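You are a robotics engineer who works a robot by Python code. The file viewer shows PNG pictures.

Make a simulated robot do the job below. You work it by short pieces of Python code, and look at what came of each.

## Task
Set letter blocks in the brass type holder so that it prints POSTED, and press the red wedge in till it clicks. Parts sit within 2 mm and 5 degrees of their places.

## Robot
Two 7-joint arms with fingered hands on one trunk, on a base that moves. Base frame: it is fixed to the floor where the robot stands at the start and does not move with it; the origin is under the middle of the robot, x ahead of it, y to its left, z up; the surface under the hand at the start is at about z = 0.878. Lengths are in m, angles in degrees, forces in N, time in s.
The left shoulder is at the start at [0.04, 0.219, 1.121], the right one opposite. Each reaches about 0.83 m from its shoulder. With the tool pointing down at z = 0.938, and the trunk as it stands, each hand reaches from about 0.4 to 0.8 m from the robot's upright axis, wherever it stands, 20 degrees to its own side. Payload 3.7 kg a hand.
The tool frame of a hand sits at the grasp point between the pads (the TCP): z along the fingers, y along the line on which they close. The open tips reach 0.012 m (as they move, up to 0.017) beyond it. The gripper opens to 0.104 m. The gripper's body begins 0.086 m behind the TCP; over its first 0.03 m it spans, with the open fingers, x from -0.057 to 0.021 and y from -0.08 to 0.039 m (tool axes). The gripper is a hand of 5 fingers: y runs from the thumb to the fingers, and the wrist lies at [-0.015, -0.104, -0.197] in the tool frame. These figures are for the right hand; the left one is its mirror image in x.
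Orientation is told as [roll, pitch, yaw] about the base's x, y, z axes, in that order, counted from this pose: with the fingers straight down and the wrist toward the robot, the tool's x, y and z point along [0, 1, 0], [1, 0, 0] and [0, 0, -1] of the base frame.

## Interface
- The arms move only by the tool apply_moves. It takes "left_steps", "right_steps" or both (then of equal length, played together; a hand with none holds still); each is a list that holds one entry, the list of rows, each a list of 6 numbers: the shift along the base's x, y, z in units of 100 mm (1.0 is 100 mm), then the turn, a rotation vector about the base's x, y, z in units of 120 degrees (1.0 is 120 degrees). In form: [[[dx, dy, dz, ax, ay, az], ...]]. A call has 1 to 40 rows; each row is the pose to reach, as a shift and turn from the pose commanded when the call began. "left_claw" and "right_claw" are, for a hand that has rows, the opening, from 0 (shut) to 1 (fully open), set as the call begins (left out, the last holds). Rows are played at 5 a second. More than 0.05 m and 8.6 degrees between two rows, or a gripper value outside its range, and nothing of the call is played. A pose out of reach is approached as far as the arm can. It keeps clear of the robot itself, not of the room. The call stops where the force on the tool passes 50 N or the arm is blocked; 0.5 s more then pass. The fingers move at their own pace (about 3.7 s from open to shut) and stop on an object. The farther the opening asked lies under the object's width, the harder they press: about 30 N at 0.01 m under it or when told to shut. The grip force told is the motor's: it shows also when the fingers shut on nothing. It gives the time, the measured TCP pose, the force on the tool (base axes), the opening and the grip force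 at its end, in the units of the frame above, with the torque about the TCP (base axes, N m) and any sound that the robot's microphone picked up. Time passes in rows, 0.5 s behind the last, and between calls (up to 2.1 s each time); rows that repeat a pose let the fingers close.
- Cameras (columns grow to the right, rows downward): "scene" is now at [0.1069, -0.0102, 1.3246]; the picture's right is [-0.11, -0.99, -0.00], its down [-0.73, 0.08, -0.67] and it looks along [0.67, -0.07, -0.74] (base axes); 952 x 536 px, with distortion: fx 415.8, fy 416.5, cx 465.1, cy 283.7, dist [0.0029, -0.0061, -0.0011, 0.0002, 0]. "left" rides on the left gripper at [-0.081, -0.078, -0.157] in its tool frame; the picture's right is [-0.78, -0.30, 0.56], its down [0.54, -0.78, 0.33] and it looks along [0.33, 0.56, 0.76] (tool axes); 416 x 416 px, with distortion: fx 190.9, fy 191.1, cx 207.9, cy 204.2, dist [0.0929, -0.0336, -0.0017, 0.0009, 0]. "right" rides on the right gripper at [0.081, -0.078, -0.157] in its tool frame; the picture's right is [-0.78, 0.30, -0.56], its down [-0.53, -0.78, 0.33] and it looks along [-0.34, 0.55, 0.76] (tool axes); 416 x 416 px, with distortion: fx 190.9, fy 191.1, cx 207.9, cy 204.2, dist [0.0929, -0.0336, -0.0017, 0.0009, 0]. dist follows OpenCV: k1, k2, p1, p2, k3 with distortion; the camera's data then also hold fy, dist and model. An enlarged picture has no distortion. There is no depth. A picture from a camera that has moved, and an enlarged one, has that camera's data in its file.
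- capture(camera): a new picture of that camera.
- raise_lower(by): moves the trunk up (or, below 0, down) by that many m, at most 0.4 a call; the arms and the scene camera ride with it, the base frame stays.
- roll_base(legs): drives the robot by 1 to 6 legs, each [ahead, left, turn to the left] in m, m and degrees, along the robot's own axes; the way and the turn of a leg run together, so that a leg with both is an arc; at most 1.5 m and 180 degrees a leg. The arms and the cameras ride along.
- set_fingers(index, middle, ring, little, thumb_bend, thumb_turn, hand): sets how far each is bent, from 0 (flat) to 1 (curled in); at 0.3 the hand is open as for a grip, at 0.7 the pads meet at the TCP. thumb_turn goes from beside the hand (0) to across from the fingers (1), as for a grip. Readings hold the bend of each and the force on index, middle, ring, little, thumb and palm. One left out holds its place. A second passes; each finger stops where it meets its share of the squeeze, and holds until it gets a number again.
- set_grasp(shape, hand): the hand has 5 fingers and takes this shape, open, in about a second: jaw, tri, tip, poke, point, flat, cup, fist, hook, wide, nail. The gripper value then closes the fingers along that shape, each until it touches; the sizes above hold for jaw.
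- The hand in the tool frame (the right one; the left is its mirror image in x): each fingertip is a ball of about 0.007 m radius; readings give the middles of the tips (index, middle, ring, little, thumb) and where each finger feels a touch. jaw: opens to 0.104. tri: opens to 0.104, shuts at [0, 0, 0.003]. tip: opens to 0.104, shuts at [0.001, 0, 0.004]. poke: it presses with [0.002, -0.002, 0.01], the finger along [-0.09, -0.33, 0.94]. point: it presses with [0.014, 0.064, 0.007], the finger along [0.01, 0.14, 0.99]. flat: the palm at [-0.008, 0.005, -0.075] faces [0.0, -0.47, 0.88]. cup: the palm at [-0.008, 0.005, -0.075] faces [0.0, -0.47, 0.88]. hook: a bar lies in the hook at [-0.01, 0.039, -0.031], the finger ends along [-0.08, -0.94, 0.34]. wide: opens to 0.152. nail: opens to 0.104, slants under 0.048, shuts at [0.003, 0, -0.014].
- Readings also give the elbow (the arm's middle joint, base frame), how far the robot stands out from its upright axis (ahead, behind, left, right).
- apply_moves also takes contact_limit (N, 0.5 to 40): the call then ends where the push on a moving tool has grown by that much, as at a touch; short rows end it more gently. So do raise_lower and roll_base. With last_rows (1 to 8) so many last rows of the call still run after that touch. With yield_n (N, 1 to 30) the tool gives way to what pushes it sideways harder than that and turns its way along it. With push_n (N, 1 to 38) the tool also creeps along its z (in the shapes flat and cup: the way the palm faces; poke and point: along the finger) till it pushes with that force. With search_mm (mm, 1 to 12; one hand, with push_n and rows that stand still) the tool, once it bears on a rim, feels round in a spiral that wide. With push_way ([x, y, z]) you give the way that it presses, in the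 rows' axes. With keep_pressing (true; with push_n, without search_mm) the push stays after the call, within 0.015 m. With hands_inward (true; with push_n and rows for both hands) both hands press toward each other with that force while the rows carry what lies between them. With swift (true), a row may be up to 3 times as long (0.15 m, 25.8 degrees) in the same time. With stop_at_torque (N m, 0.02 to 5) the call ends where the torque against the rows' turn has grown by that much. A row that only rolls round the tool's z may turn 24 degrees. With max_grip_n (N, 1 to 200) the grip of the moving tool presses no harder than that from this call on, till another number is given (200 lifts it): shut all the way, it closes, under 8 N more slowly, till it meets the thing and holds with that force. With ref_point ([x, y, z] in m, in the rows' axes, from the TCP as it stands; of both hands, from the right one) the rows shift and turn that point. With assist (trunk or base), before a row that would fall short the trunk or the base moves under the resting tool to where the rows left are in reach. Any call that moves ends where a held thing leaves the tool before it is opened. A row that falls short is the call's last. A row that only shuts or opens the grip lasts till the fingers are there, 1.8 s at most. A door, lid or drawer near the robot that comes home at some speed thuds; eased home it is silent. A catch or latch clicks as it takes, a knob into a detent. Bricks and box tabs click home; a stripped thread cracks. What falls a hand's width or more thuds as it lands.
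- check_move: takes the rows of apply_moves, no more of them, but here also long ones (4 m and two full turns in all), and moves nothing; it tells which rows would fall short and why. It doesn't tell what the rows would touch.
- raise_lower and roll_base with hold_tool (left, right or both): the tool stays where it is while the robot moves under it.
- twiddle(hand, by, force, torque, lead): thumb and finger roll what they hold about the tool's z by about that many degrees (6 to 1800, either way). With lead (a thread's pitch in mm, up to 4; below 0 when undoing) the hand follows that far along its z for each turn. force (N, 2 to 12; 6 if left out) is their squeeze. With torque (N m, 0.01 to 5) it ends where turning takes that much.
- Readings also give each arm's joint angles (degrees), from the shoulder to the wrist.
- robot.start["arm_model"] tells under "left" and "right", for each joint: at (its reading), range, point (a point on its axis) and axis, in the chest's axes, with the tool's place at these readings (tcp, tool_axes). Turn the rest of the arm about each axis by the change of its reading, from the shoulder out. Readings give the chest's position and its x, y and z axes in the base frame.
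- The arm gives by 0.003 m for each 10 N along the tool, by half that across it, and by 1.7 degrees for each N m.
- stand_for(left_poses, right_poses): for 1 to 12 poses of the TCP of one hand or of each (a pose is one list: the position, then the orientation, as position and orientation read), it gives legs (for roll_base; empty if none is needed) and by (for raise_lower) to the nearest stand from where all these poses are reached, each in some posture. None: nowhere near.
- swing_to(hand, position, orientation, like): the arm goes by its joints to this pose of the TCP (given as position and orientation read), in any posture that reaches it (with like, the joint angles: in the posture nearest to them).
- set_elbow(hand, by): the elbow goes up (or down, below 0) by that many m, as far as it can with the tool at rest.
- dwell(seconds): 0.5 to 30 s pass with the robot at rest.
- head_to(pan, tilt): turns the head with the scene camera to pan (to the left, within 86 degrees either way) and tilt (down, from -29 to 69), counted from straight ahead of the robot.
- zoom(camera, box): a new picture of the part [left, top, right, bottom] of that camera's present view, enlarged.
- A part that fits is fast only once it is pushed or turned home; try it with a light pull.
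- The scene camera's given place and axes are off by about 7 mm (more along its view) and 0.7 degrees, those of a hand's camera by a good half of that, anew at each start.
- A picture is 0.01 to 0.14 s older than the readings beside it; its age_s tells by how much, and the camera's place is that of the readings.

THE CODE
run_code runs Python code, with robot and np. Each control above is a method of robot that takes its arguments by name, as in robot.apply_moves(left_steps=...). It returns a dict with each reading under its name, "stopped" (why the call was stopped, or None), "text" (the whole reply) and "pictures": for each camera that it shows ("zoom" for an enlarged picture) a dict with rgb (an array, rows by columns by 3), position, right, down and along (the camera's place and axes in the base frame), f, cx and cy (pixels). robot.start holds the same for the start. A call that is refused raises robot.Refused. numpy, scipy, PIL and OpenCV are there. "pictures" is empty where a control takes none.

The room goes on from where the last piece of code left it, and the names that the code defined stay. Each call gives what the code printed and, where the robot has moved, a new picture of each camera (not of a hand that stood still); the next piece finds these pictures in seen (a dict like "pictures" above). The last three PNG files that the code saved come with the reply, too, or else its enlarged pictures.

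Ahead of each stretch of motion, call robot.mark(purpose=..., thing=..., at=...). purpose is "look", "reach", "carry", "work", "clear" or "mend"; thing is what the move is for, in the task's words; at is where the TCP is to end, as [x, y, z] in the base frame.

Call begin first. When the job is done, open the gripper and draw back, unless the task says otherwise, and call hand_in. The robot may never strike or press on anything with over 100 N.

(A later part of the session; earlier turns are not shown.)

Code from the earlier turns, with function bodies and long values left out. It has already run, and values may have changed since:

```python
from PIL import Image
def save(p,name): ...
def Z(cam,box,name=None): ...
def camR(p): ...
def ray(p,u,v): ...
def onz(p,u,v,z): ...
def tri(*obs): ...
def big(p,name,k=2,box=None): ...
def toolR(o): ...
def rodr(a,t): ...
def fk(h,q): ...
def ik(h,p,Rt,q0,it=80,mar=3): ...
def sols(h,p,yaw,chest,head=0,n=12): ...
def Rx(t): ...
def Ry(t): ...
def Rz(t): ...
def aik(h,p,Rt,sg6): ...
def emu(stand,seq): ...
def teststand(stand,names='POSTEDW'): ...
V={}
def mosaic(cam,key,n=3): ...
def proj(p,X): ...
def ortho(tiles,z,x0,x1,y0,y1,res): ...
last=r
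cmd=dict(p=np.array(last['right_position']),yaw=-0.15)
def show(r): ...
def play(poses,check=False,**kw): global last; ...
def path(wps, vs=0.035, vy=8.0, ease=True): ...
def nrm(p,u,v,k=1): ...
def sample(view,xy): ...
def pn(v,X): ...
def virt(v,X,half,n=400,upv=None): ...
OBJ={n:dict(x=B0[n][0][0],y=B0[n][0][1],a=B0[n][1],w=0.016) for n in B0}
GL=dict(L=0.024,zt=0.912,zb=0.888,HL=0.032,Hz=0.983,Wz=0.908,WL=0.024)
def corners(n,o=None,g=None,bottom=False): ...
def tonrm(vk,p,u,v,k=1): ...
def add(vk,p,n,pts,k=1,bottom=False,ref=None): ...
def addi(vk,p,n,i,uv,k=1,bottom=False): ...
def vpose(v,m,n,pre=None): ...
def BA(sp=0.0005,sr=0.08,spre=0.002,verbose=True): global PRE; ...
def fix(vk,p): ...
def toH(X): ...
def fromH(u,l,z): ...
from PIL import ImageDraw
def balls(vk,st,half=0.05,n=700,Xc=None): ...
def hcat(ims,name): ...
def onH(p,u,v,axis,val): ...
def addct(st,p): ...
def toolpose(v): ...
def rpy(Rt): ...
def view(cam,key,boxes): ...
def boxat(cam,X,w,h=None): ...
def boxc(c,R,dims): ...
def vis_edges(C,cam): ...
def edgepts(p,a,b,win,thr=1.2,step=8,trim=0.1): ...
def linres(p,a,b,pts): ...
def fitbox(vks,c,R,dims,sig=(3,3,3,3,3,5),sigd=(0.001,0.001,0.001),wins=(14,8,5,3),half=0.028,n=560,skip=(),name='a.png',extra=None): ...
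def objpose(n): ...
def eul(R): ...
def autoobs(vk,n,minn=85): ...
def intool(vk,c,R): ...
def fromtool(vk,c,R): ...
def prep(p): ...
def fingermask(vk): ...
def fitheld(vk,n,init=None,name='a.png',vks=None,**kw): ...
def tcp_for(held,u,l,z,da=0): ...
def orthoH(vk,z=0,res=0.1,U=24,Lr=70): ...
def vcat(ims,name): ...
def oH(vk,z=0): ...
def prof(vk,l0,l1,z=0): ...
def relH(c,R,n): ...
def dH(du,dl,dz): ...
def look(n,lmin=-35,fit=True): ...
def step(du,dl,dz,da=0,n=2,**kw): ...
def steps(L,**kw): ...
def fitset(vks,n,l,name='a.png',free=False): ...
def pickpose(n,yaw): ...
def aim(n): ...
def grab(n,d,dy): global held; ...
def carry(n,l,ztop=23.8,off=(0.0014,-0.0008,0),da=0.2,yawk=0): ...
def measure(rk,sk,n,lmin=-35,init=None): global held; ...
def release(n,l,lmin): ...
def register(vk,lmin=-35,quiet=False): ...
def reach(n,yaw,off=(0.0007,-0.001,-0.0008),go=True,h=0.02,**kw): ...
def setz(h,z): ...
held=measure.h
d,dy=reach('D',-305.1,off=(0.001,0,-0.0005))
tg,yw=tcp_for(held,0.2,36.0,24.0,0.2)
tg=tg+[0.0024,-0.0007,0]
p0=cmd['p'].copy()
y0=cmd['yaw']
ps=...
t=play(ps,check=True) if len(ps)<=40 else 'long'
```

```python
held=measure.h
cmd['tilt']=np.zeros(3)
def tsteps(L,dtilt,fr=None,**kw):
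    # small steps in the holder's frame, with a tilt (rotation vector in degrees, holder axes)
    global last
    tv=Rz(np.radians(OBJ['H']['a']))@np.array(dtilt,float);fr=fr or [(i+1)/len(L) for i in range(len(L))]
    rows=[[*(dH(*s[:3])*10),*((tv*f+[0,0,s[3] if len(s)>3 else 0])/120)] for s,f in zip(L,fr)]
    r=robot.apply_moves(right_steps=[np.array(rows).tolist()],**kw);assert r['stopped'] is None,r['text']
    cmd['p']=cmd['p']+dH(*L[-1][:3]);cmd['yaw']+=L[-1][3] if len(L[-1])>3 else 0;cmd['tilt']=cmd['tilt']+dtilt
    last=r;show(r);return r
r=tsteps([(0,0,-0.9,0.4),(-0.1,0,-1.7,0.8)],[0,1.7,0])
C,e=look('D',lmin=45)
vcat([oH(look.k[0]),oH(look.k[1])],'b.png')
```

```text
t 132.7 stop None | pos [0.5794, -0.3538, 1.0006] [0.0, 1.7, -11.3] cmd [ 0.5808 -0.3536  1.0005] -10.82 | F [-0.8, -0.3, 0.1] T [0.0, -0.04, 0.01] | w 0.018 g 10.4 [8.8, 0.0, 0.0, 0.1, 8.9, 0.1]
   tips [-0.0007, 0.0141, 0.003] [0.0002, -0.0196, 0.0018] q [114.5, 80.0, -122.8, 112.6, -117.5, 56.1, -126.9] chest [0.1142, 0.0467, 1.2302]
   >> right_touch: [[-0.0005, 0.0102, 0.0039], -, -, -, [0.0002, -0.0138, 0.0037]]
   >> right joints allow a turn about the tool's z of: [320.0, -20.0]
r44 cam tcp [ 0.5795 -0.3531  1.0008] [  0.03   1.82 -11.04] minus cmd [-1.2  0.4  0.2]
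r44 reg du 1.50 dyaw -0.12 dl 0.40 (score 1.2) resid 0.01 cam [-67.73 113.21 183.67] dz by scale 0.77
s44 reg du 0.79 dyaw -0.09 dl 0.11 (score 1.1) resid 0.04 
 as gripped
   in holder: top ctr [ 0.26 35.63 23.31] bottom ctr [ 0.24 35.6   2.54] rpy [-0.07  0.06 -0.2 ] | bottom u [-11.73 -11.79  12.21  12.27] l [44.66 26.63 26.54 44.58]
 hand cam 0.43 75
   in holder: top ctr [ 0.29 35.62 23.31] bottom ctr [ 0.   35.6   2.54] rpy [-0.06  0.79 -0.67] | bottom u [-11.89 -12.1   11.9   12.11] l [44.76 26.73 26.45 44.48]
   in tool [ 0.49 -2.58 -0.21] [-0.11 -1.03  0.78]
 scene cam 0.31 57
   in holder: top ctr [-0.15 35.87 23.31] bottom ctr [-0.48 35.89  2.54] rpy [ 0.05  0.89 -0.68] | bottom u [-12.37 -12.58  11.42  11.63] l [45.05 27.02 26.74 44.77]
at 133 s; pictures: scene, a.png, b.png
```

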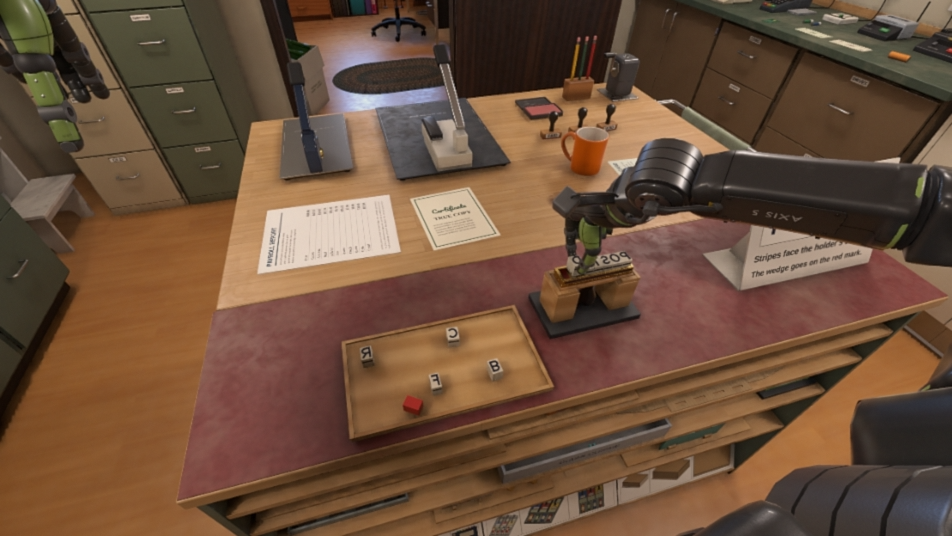

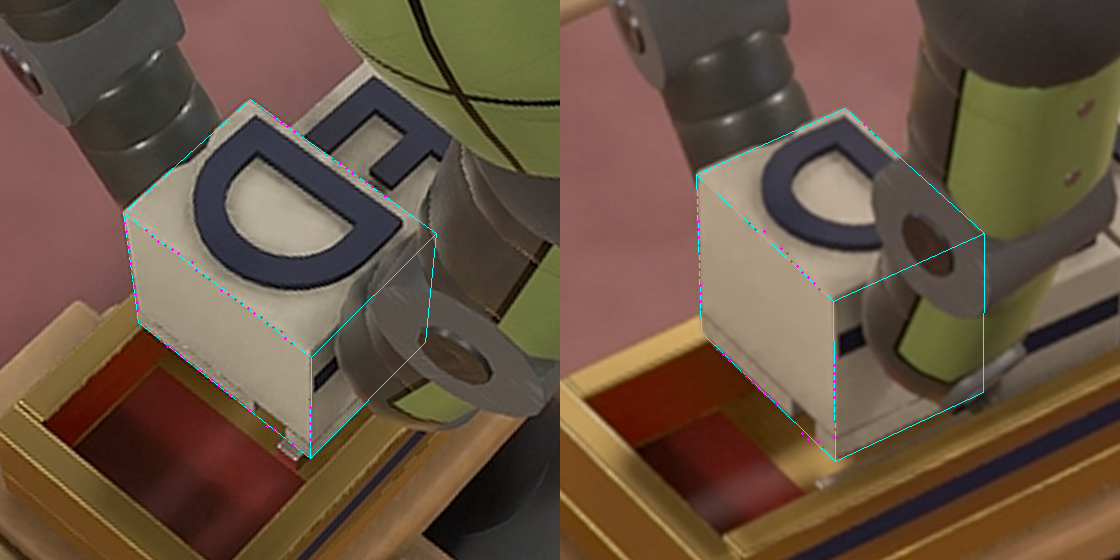

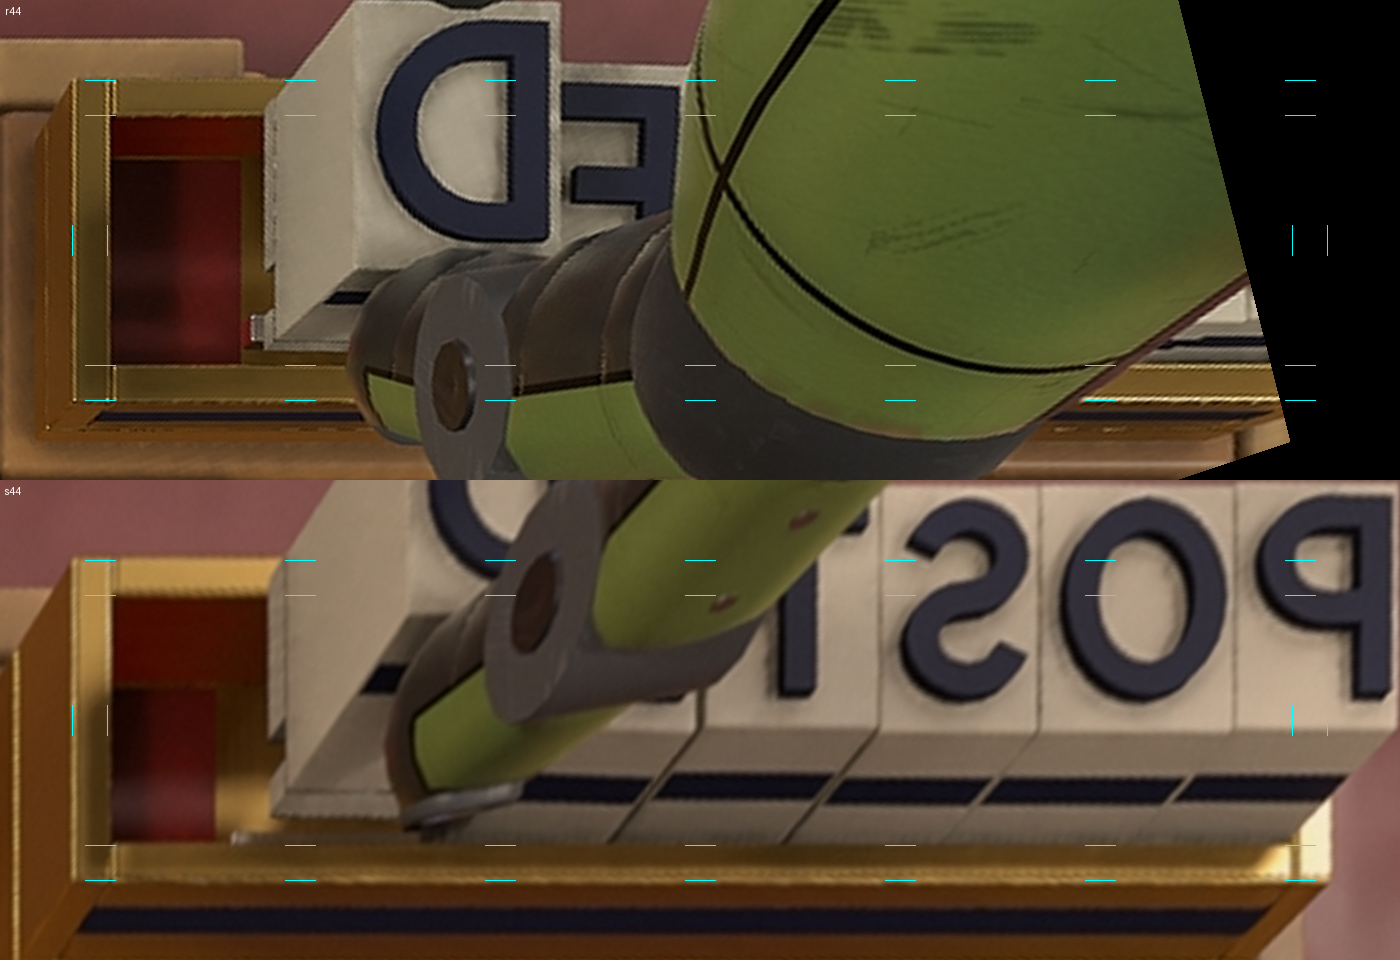

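```python
def ocrop(vk,l,z=0,half=7):
    im,us,ls=orthoH(vk,z,res=0.05,U=20);m=abs(ls-l)<half;a=im[:,m];im=Image.fromarray((255*(a/255.)**0.75).astype(np.uint8));d=ImageDraw.Draw(im)
    for u in range(-16,17):
        d.line([0,(20-u)*20,14 if u%2==0 else 7,(20-u)*20],fill=(0,255,255))
        if u%4==0:d.text((16,(20-u)*20-5),str(u),fill=(0,255,255))
    d.text((50,5),vk,fill=(0,255,255));return im
hcat([ocrop('r25',-6),ocrop('r31',12),ocrop('r38',25.5),ocrop('r43',43),ocrop('r44',44)],'a.png')
hcat([ocrop('s25',-7),ocrop('s31',11),ocrop('s38',25),ocrop('s43',42),ocrop('s44',43)],'b.png')
```

```text
at 133 s; pictures: a.png, b.png
```

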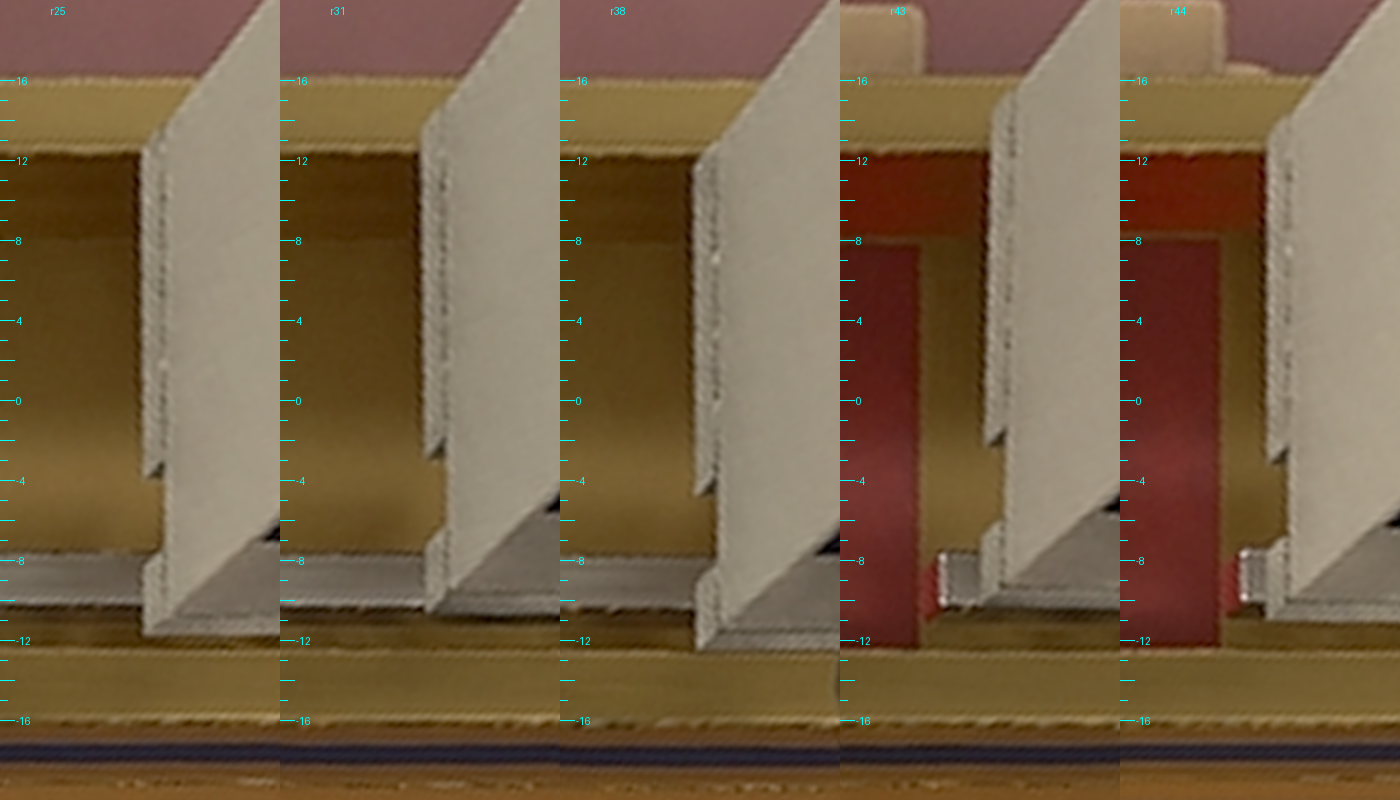

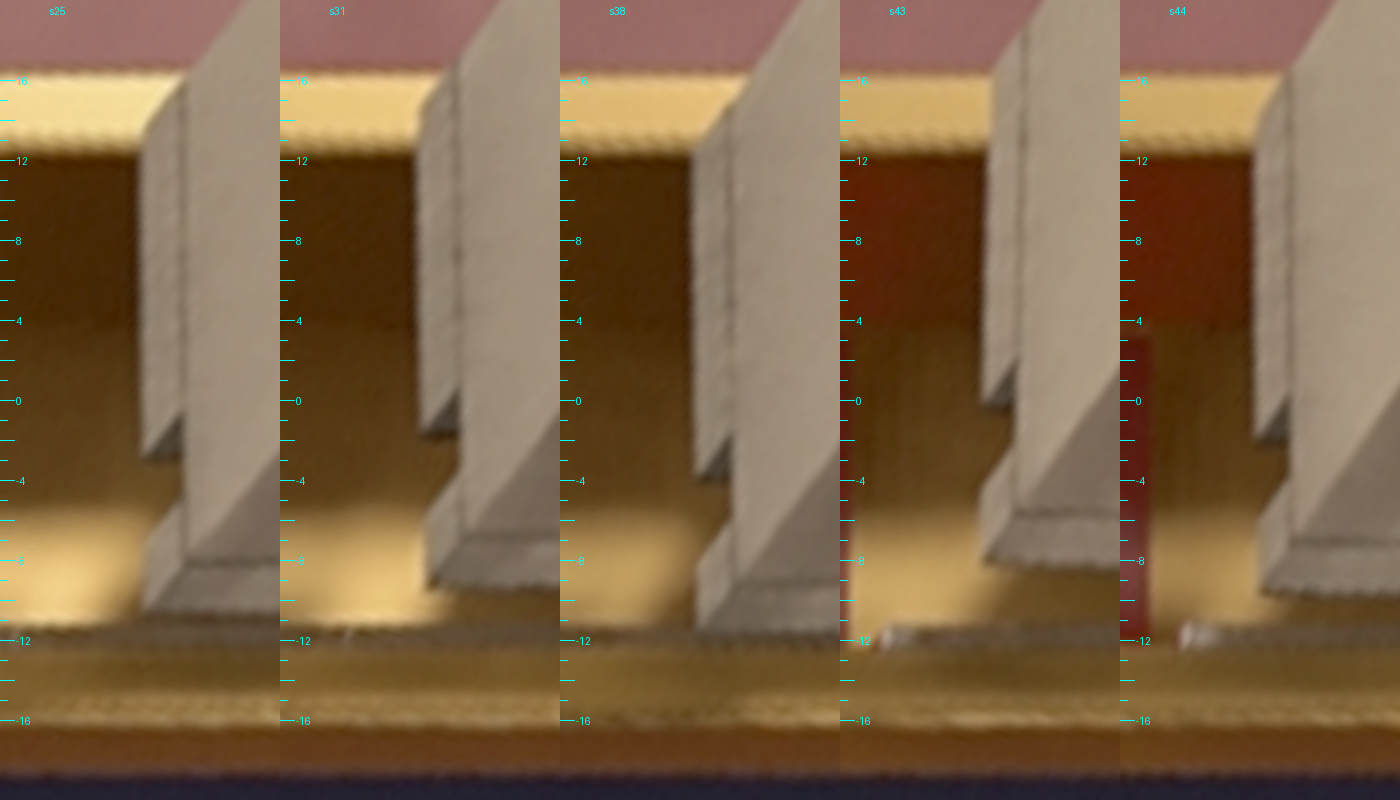

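```python
held=setz(measure.h,0.0007)
r=steps([(-0.6,0,-0.4,0.3),(-0.75,-0.1,-1.2,0.4),(-0.8,-0.2,-2.5,0.4),(-0.85,-0.4,-5,0.4),(-0.95,-1.0,-8,0.4),(-1,-2.4,-9.4,0.5),(-1,-3.7,-9.7,0.7)],contact_limit=3)
C,e=look('D',lmin=45)
vcat([oH(look.k[0],11.7),oH(look.k[1],11.7)],'b.png')
```

```text
t 134.6 stop None | pos [0.5802, -0.3572, 0.9921] [0.1, 2.0, -10.2] cmd [ 0.5792 -0.357   0.9908] -10.12 | F [-0.1, 0.7, -0.2] T [-0.01, 0.01, -0.02] | w 0.018 g 9.8 [8.9, 0.0, 0.0, 0.0, 9.4, 0.0]
   tips [-0.0007, 0.0141, 0.003] [0.0002, -0.0196, 0.0018] q [113.3, 80.3, -123.1, 111.6, -117.5, 54.1, -128.5] chest [0.1138, 0.047, 1.2302]
   >> right_touch: [[-0.0006, 0.0104, 0.0035], -, -, -, [0.0006, -0.0142, 0.0023]]
   >> right joints allow a turn about the tool's z of: [320.0, -20.0]
r45 cam tcp [ 0.579  -0.3563  0.9915] [  0.09   2.   -10.1 ] minus cmd [-0.2  0.7  0.7]
r45 reg du 1.23 dyaw -0.11 dl 0.51 (score 1.3) resid 0.01 cam [-68.24 108.48 174.04] dz by scale -0.31
s45 reg du 0.80 dyaw -0.09 dl 0.10 (score 0.8) resid 0.04 
 as gripped
   in holder: top ctr [ 0.94 31.74 12.45] bottom ctr [ 0.59 31.75 -8.33] rpy [0.01 0.97 0.28] | bottom u [-11.46 -11.37  12.63  12.54] l [40.7  22.67 22.79 40.82]
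 hand cam 0.42 82
   in holder: top ctr [ 0.92 31.98 12.49] bottom ctr [ 0.47 32.16 -8.28] rpy [0.51 1.25 0.16] | bottom u [-11.56 -11.51  12.49  12.44] l [41.14 23.11 23.18 41.21]
   in tool [ 0.25 -2.17  0.66] [ 0.39 -0.75  0.67]
 scene cam 0.29 62
   in holder: top ctr [ 1.53 31.69 12.49] bottom ctr [ 1.08 31.88 -8.28] rpy [0.52 1.25 0.22] | bottom u [-10.96 -10.89  13.11  13.04] l [40.85 22.82 22.91 40.94]
at 135 s; pictures: scene, right, a.png, b.png
```

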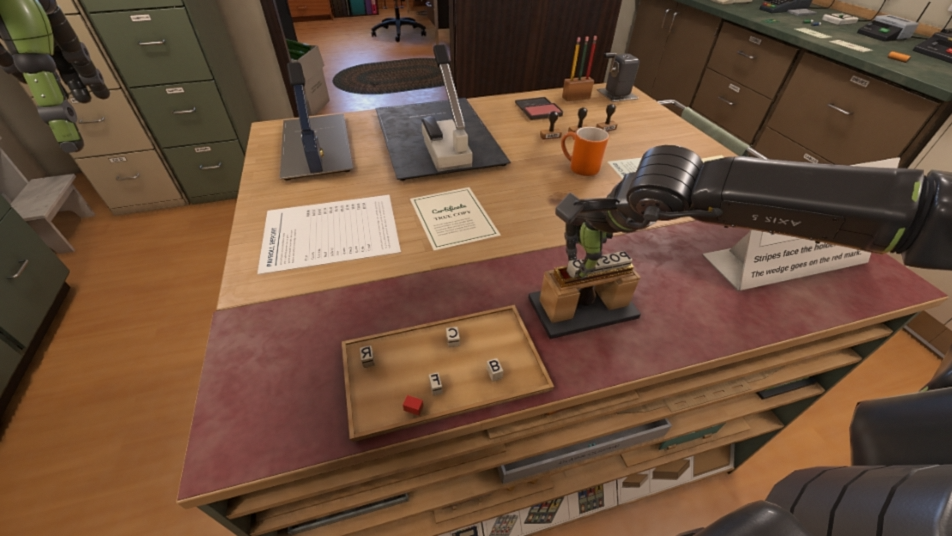

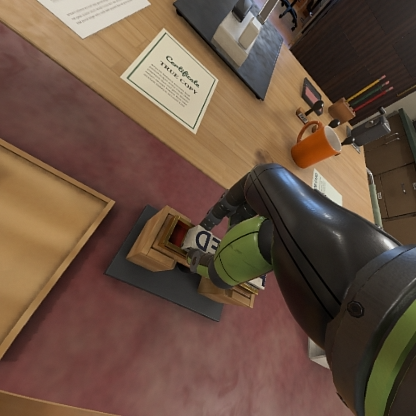

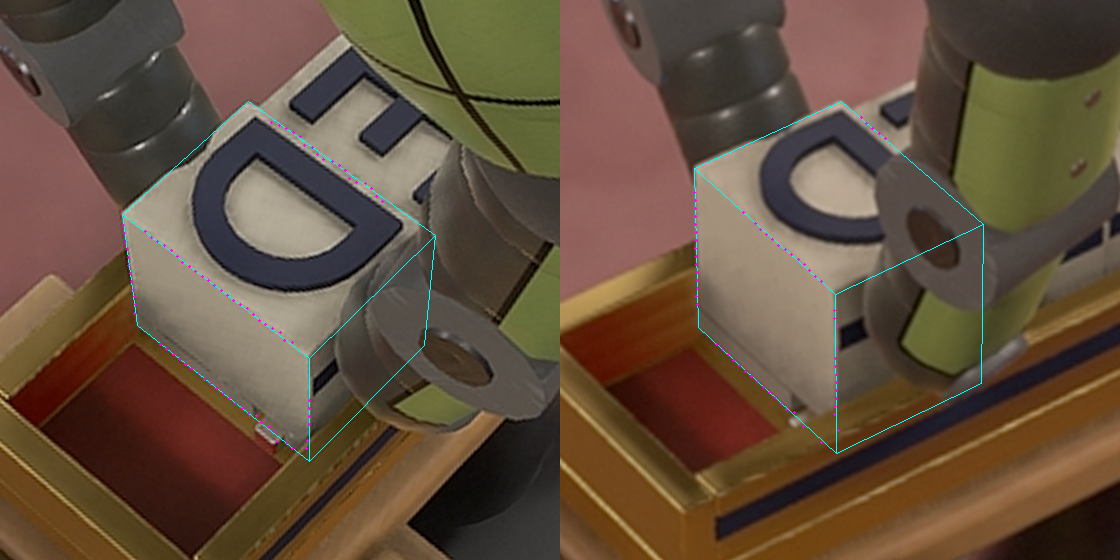

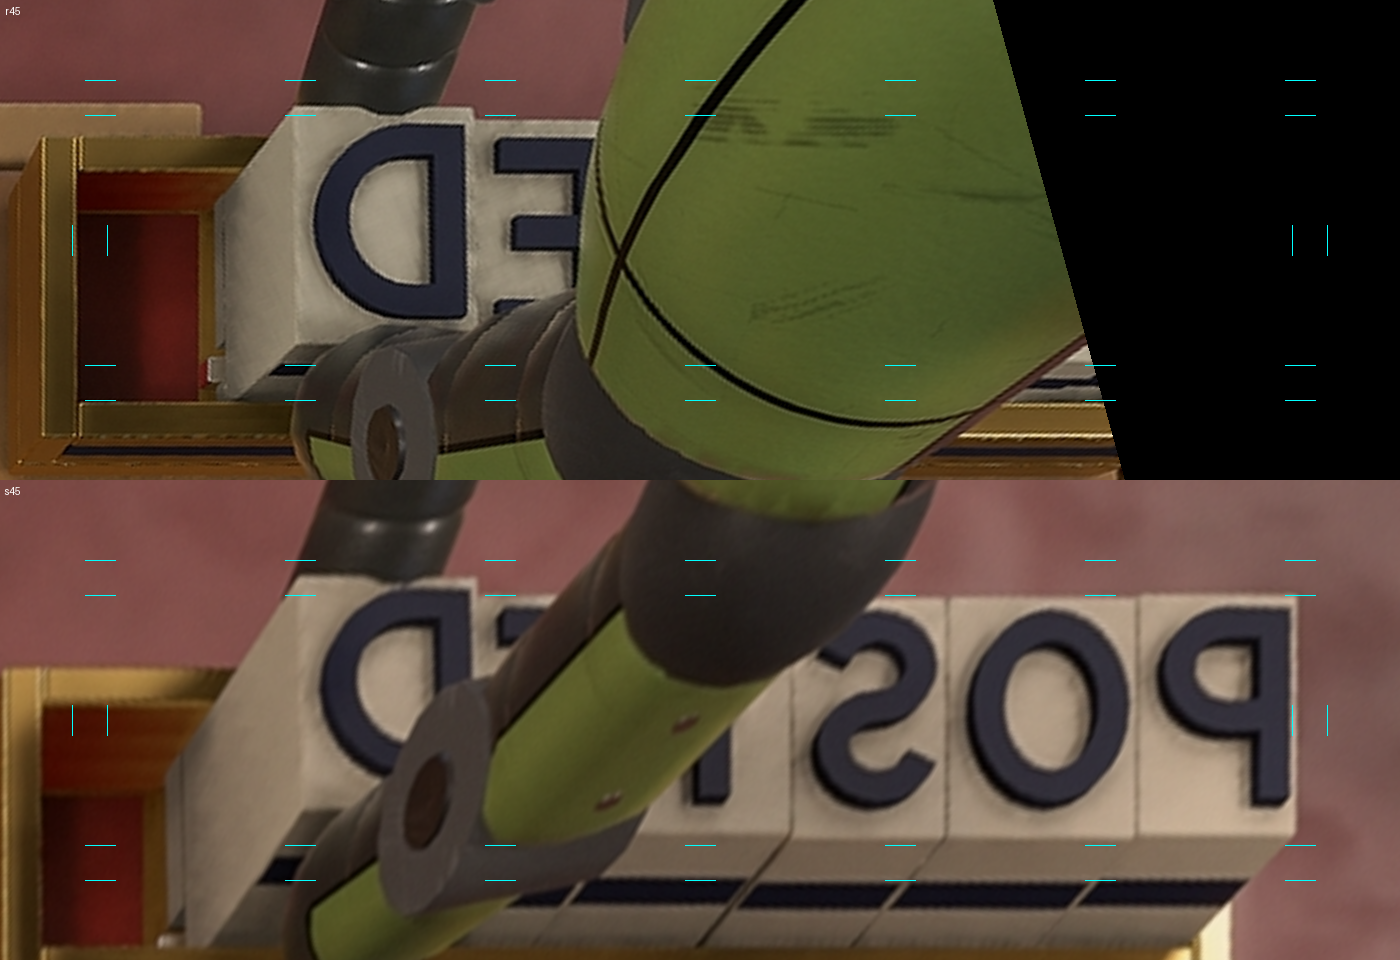

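```python
r=tsteps([(-0.25,0,-0.7),(-0.5,0,-1.3)],[0,-0.6,0],contact_limit=4)
robot.mark(purpose='clear',thing='letter block D',at=(cmd['p']+dH(0,6,30)).tolist())
r=tsteps([(0,0,0),(0,0,0),(0,0,0),(0,0,3),(0,0,10),(0,2,20),(0,6,30)],-cmd['tilt'],fr=[0,0,0,0,0.3,0.7,1],right_claw=0.40)
look('D',fit=False);rk,sk=look.k;register(rk,45);register(sk,45)
fitset([rk],'D',32.2,None);im=fitbox.ims;fitset([sk],'D',32.2,None);hcat(im+fitbox.ims,'a.png')
vcat([oH(rk,11.7),oH(sk,11.7)],'b.png')
p=virt(V[rk],fromH(0,48,-3),0.022,800);Image.fromarray((255*(p['rgb']/255.)**0.6).astype(np.uint8)).save('c.png')
```

```text
t 135.3 stop None | pos [0.5801, -0.3574, 0.9918] [0.1, 1.5, -10.2] cmd [ 0.5787 -0.357   0.9895] -10.12 | F [-0.6, 1.8, 1.1] T [0.02, 0.02, 0.0] | w 0.0179 g 9.9 [9.0, 0.1, 0.1, 0.0, 9.5, 0.0]
   tips [-0.0007, 0.0141, 0.003] [0.0011, -0.02, 0.0027] q [113.2, 80.6, -123.1, 112.0, -118.2, 53.9, -128.0] chest [0.1141, 0.047, 1.2302]
   >> right_touch: [[0.0, 0.0094, 0.0045], -, -, -, [0.0003, -0.014, 0.0024]]
   >> right joints allow a turn about the tool's z of: [320.0, -20.0]
t 138.0 stop None | pos [0.5777, -0.3523, 1.0208] [0.4, 0.4, -10.2] cmd [ 0.5797 -0.351   1.0195] -10.12 | F [-0.8, 0.1, 0.3] T [0.0, -0.01, -0.01] | w 0.0431 g 0.1 [0.0, 0.0, 0.0, 0.0, 0.0, 0.0]
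   tips [0.0005, 0.0279, 0.0048] [0.0005, -0.029, 0.0031] q [115.7, 81.9, -120.1, 114.1, -116.3, 58.0, -129.4] chest [0.114, 0.0468, 1.2302]
   >> right joints allow a turn about the tool's z of: [320.0, -20.0]
r46 cam tcp [ 0.5782 -0.3525  1.0213] [  0.3    0.37 -10.11] minus cmd [-1.5 -1.4  1.7]
r46 reg du 1.94 dyaw -0.11 dl 0.37 (score 1.4) resid 0.01 cam [-74.88 111.78 201.8 ] dz by scale 0.53
s46 reg du 0.87 dyaw -0.09 dl 0.04 (score 1.3) resid 0.03 
D 0.42242810751927085 125
   in holder: top ctr [ 0.26 32.13 11.2 ] bottom ctr [ 0.26 32.13 -9.58] rpy [ 0. -0. -0.] | bottom u [-11.74 -11.74  12.26  12.26] l [41.15 23.12 23.11 41.15]
D 0.5720858529897918 103
   in holder: top ctr [ 0.85 31.79 11.2 ] bottom ctr [ 0.85 31.79 -9.58] rpy [ 0.   -0.   -0.04] | bottom u [-11.14 -11.15  12.85  12.86] l [40.81 22.78 22.77 40.8 ]
at 138 s; pictures: scene, right, a.png, b.png, c.png
```

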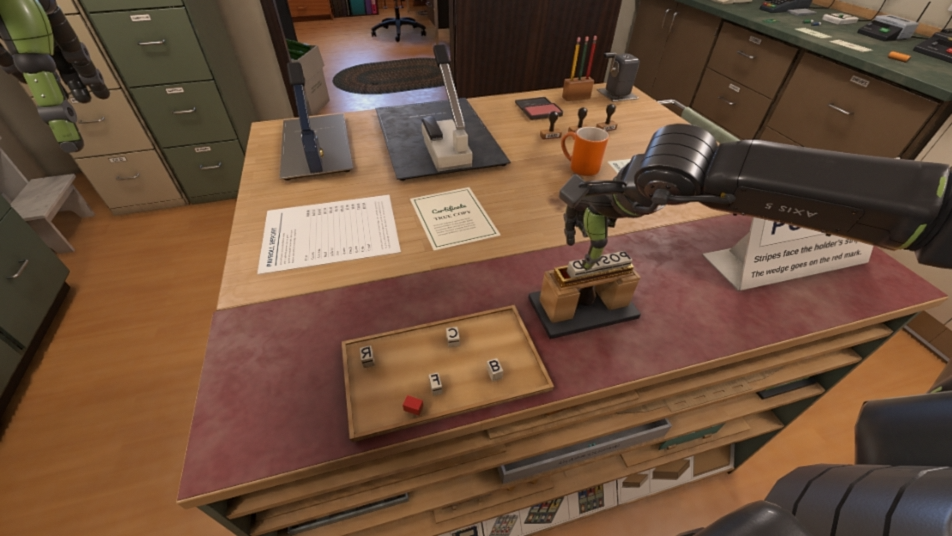

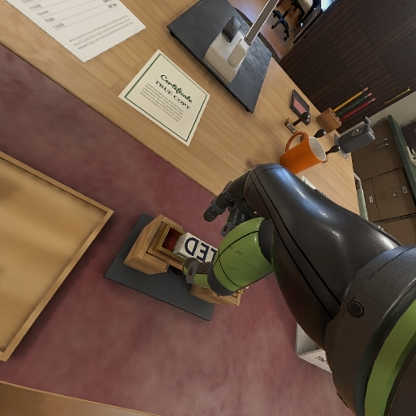

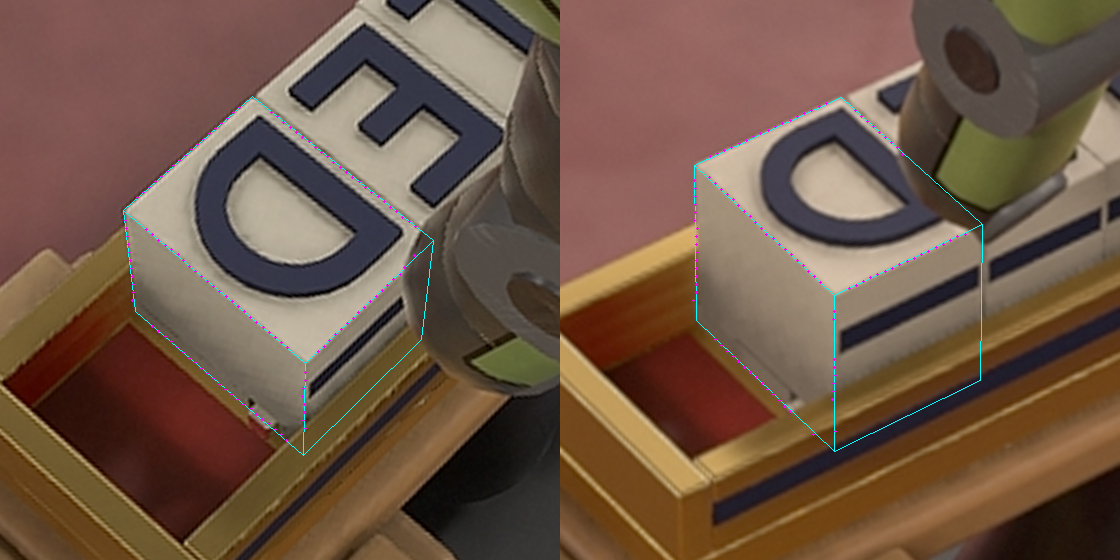

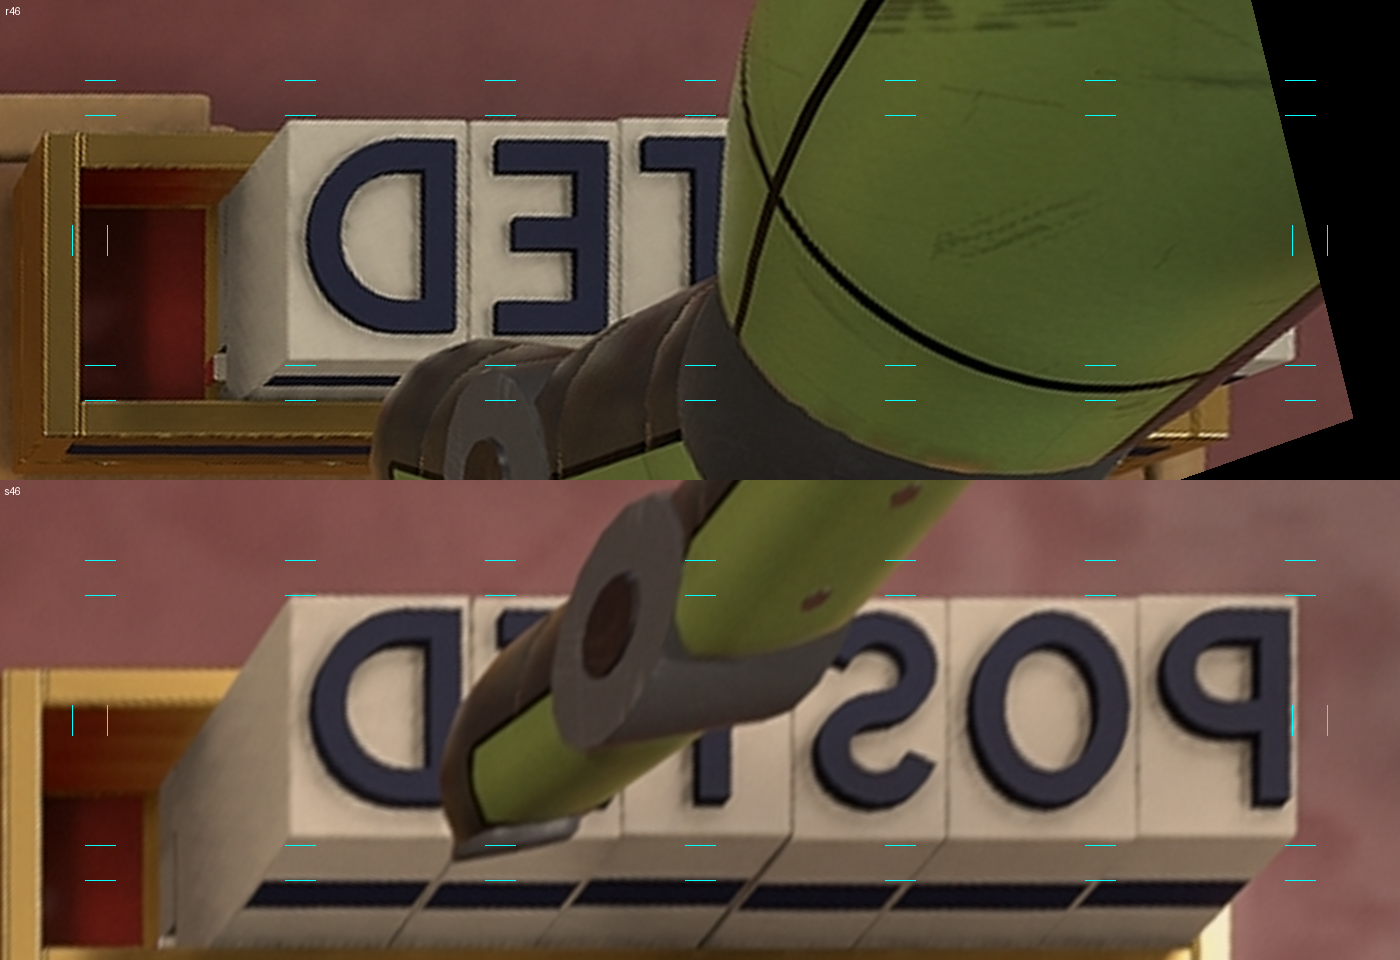

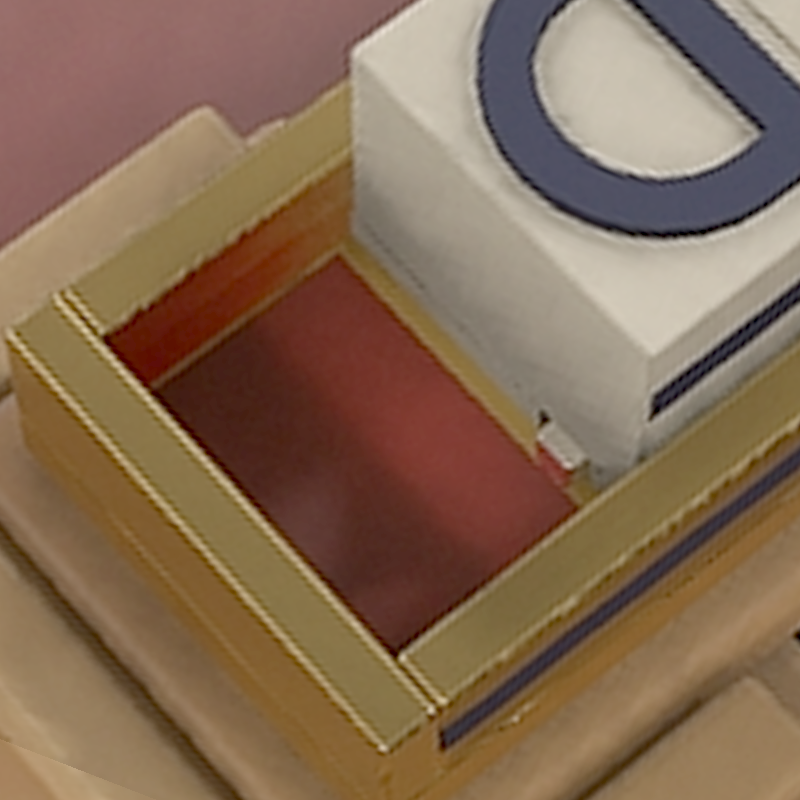

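```python
GRIP=np.array([0.0002,-0.001,0.0006])
d,dy=reach('W',-134.2,off=(0.001,-0.0008,-0.0008))
rk=look.k[0]
c,R,dm=fitbox([rk],*objpose('W'),sig=(3,3,0.01,0.2,0.2,5),sigd=(1,1,1),wins=(24,14,8,5,3),name='b.png');print(c,eul(R),dm*1e3)
for k in ('s2','s1','r28'):
    c,R,dm=fitbox([k],*objpose('W'),sig=(3,3,0.01,0.2,0.2,5),sigd=(1,1,1),wins=(24,14,8,5,3),name=None);print(k,c,eul(R),dm*1e3)
    c,R,dm=fitbox([k],*objpose('T'),sig=(3,3,0.01,0.2,0.2,5),sigd=(1,1,1),wins=(24,14,8,5,3),name=None);print('   T',dm*1e3)
```

```text
19 every row is in reach
t 142.8 stop None | pos [0.5073, -0.0438, 0.927] [0.1, 0.2, -134.2] cmd [ 0.5082 -0.0454  0.9278] -134.2 | F [-0.2, -0.4, 0.7] T [-0.01, 0.02, 0.03] | w 0.0431 g 0.1 [0.0, 0.1, 0.0, 0.1, 0.0, 0.0]
   tips [0.0005, 0.0279, 0.0048] [0.0005, -0.029, 0.0031] q [94.4, 10.1, -115.9, 85.4, -67.5, 98.7, 24.6] chest [0.1163, 0.05, 1.2309]
   >> right joints allow a turn about the tool's z of: [150.0, -190.0]
r47 cam tcp [ 0.5061 -0.0434  0.9276] [   0.13    0.2  -134.13] minus cmd [-2.1  2.  -0.3]
W world [ 0.5067 -0.0424  0.9081] [ 0.13  0.31 46.01] in tool [-0.28 -1.11 19.51] dyaw 0.14 rms 0.4386342529100894 139
move [ -0.2    0.43 -18.91]
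[ 0.5068 -0.0424  0.908 ] [ 0.0644  0.0236 45.6817] [24.1251 16.0938 17.0613]
s2 [ 0.508  -0.0441  0.908 ] [-0.0603 -0.0406 45.7218] [24.0482 16.0659 16.9948]
   T [23.974  16.9764 20.925 ]
s1 [ 0.5082 -0.0441  0.908 ] [-0.0919 -0.1214 45.7233] [24.0427 16.076  17.0748]
   T [23.9223 16.9944 20.9238]
r28 [ 0.5088 -0.0433  0.908 ] [ 0.0628 -0.0296 45.6765] [24.4073 16.1008 17.1076]
   T [23.877  16.9878 20.8633]
at 143 s; pictures: scene, right, a.png, b.png
```

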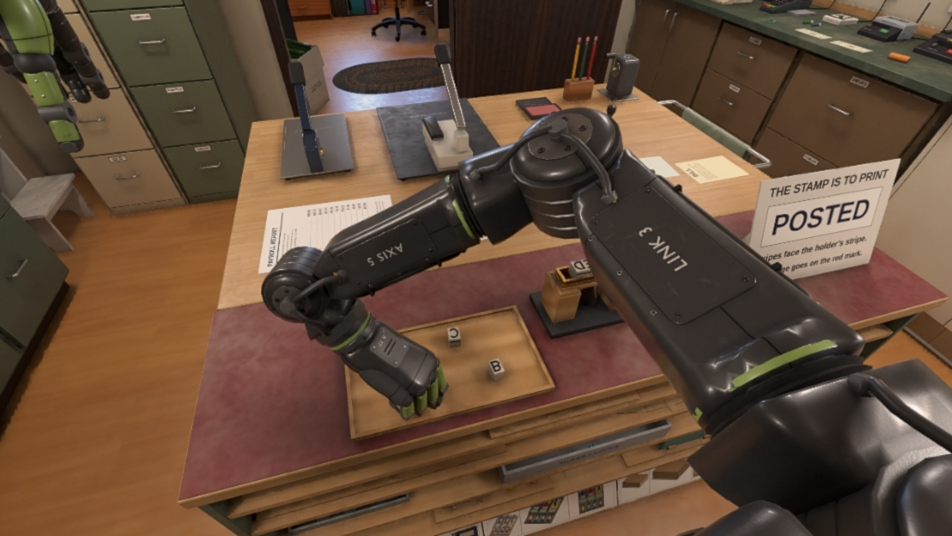

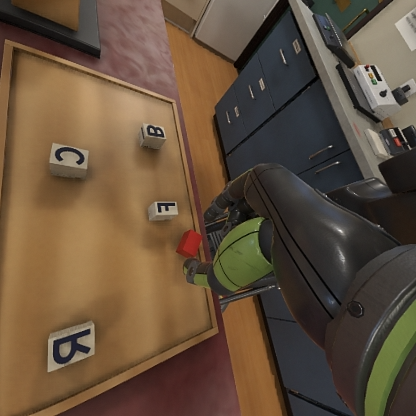

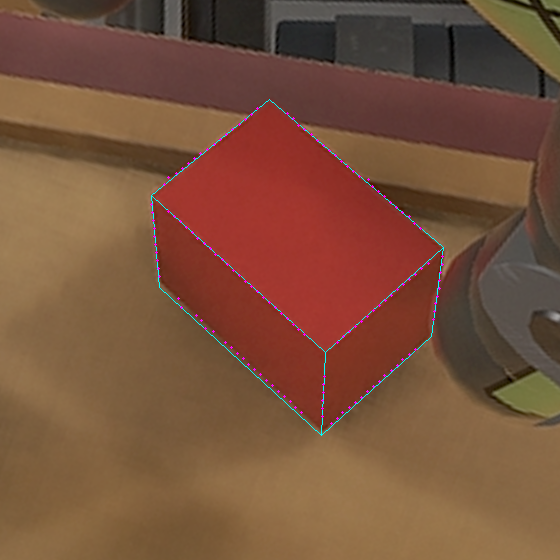

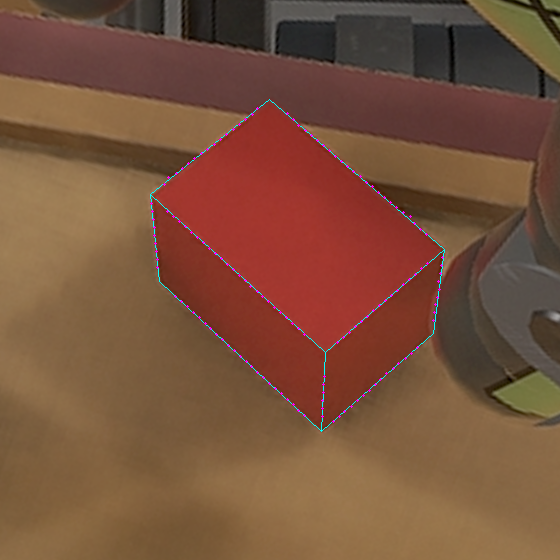

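```python
GL['Wz']=GL['zb']+0.0171;GL['WL']=0.02415;OBJ['W'].update(a=-134.3,w=0.0161)
d,dy=aim('W')
grab('W',d+[0,0,-0.0003],dy)
```

```text
r48 cam tcp [ 0.5061 -0.0434  0.9276] [   0.13    0.2  -134.13] minus cmd [-2.1  2.  -0.3]
W world [ 0.5066 -0.0424  0.9077] [  -0.07   -0.04 -134.31] in tool [-0.41 -0.98 19.85] dyaw -0.18 rms 0.14399137437218104 142
move [ -0.38   0.42 -19.25]
t 144.1 stop None | pos [0.5066, -0.0454, 0.9079] [0.1, 0.0, -134.7] cmd [ 0.5078 -0.045   0.9083] -134.38 | F [-0.5, -0.3, -0.6] T [0.03, 0.02, -0.01] | w 0.0431 g 0.0 [0.0, 0.1, 0.0, 0.0, 0.1, 0.1]
   tips [0.0005, 0.0279, 0.0048] [0.0005, -0.029, 0.0031] q [92.3, 9.4, -116.8, 83.9, -68.7, 97.5, 24.5] chest [0.1164, 0.0499, 1.2309]
   >> right joints allow a turn about the tool's z of: [150.0, -190.0]
t 145.8 stop None | pos [0.5066, -0.0454, 0.9079] [0.1, 0.0, -134.7] cmd [ 0.5078 -0.045   0.9083] -134.38 | F [-0.4, 0.1, -0.2] T [0.02, 0.01, -0.02] | w 0.0195 g 9.8 [9.6, 0.0, 0.0, 0.0, 9.4, 0.0]
   tips [-0.0001, 0.0126, 0.0039] [-0.0008, -0.0203, 0.0034] q [92.3, 9.5, -116.8, 83.9, -68.7, 97.5, 24.5] chest [0.1163, 0.05, 1.2309]
   >> right_mean force: [-0.11, 0.07, 0.11]
   >> right_touch: [[0.0, 0.0087, 0.0041], -, -, -, [-0.0004, -0.0144, 0.0022]]
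   >> right joints allow a turn about the tool's z of: [150.0, -190.0]
r49 cam tcp [ 0.5057 -0.0453  0.9095] [   0.05    0.11 -134.58] minus cmd [-2.1 -0.3  1.2]
world [ 0.5081 -0.0438  0.9088] [  -0.26   -1.18 -133.26] | in tool [ 0.67 -2.75  0.71] [-0.32 -1.28  1.33] | rms 0.09 91 [0.2  0.06 0.31 0.16 0.43 0.18]
at 146 s; pictures: scene, right, a.png
```

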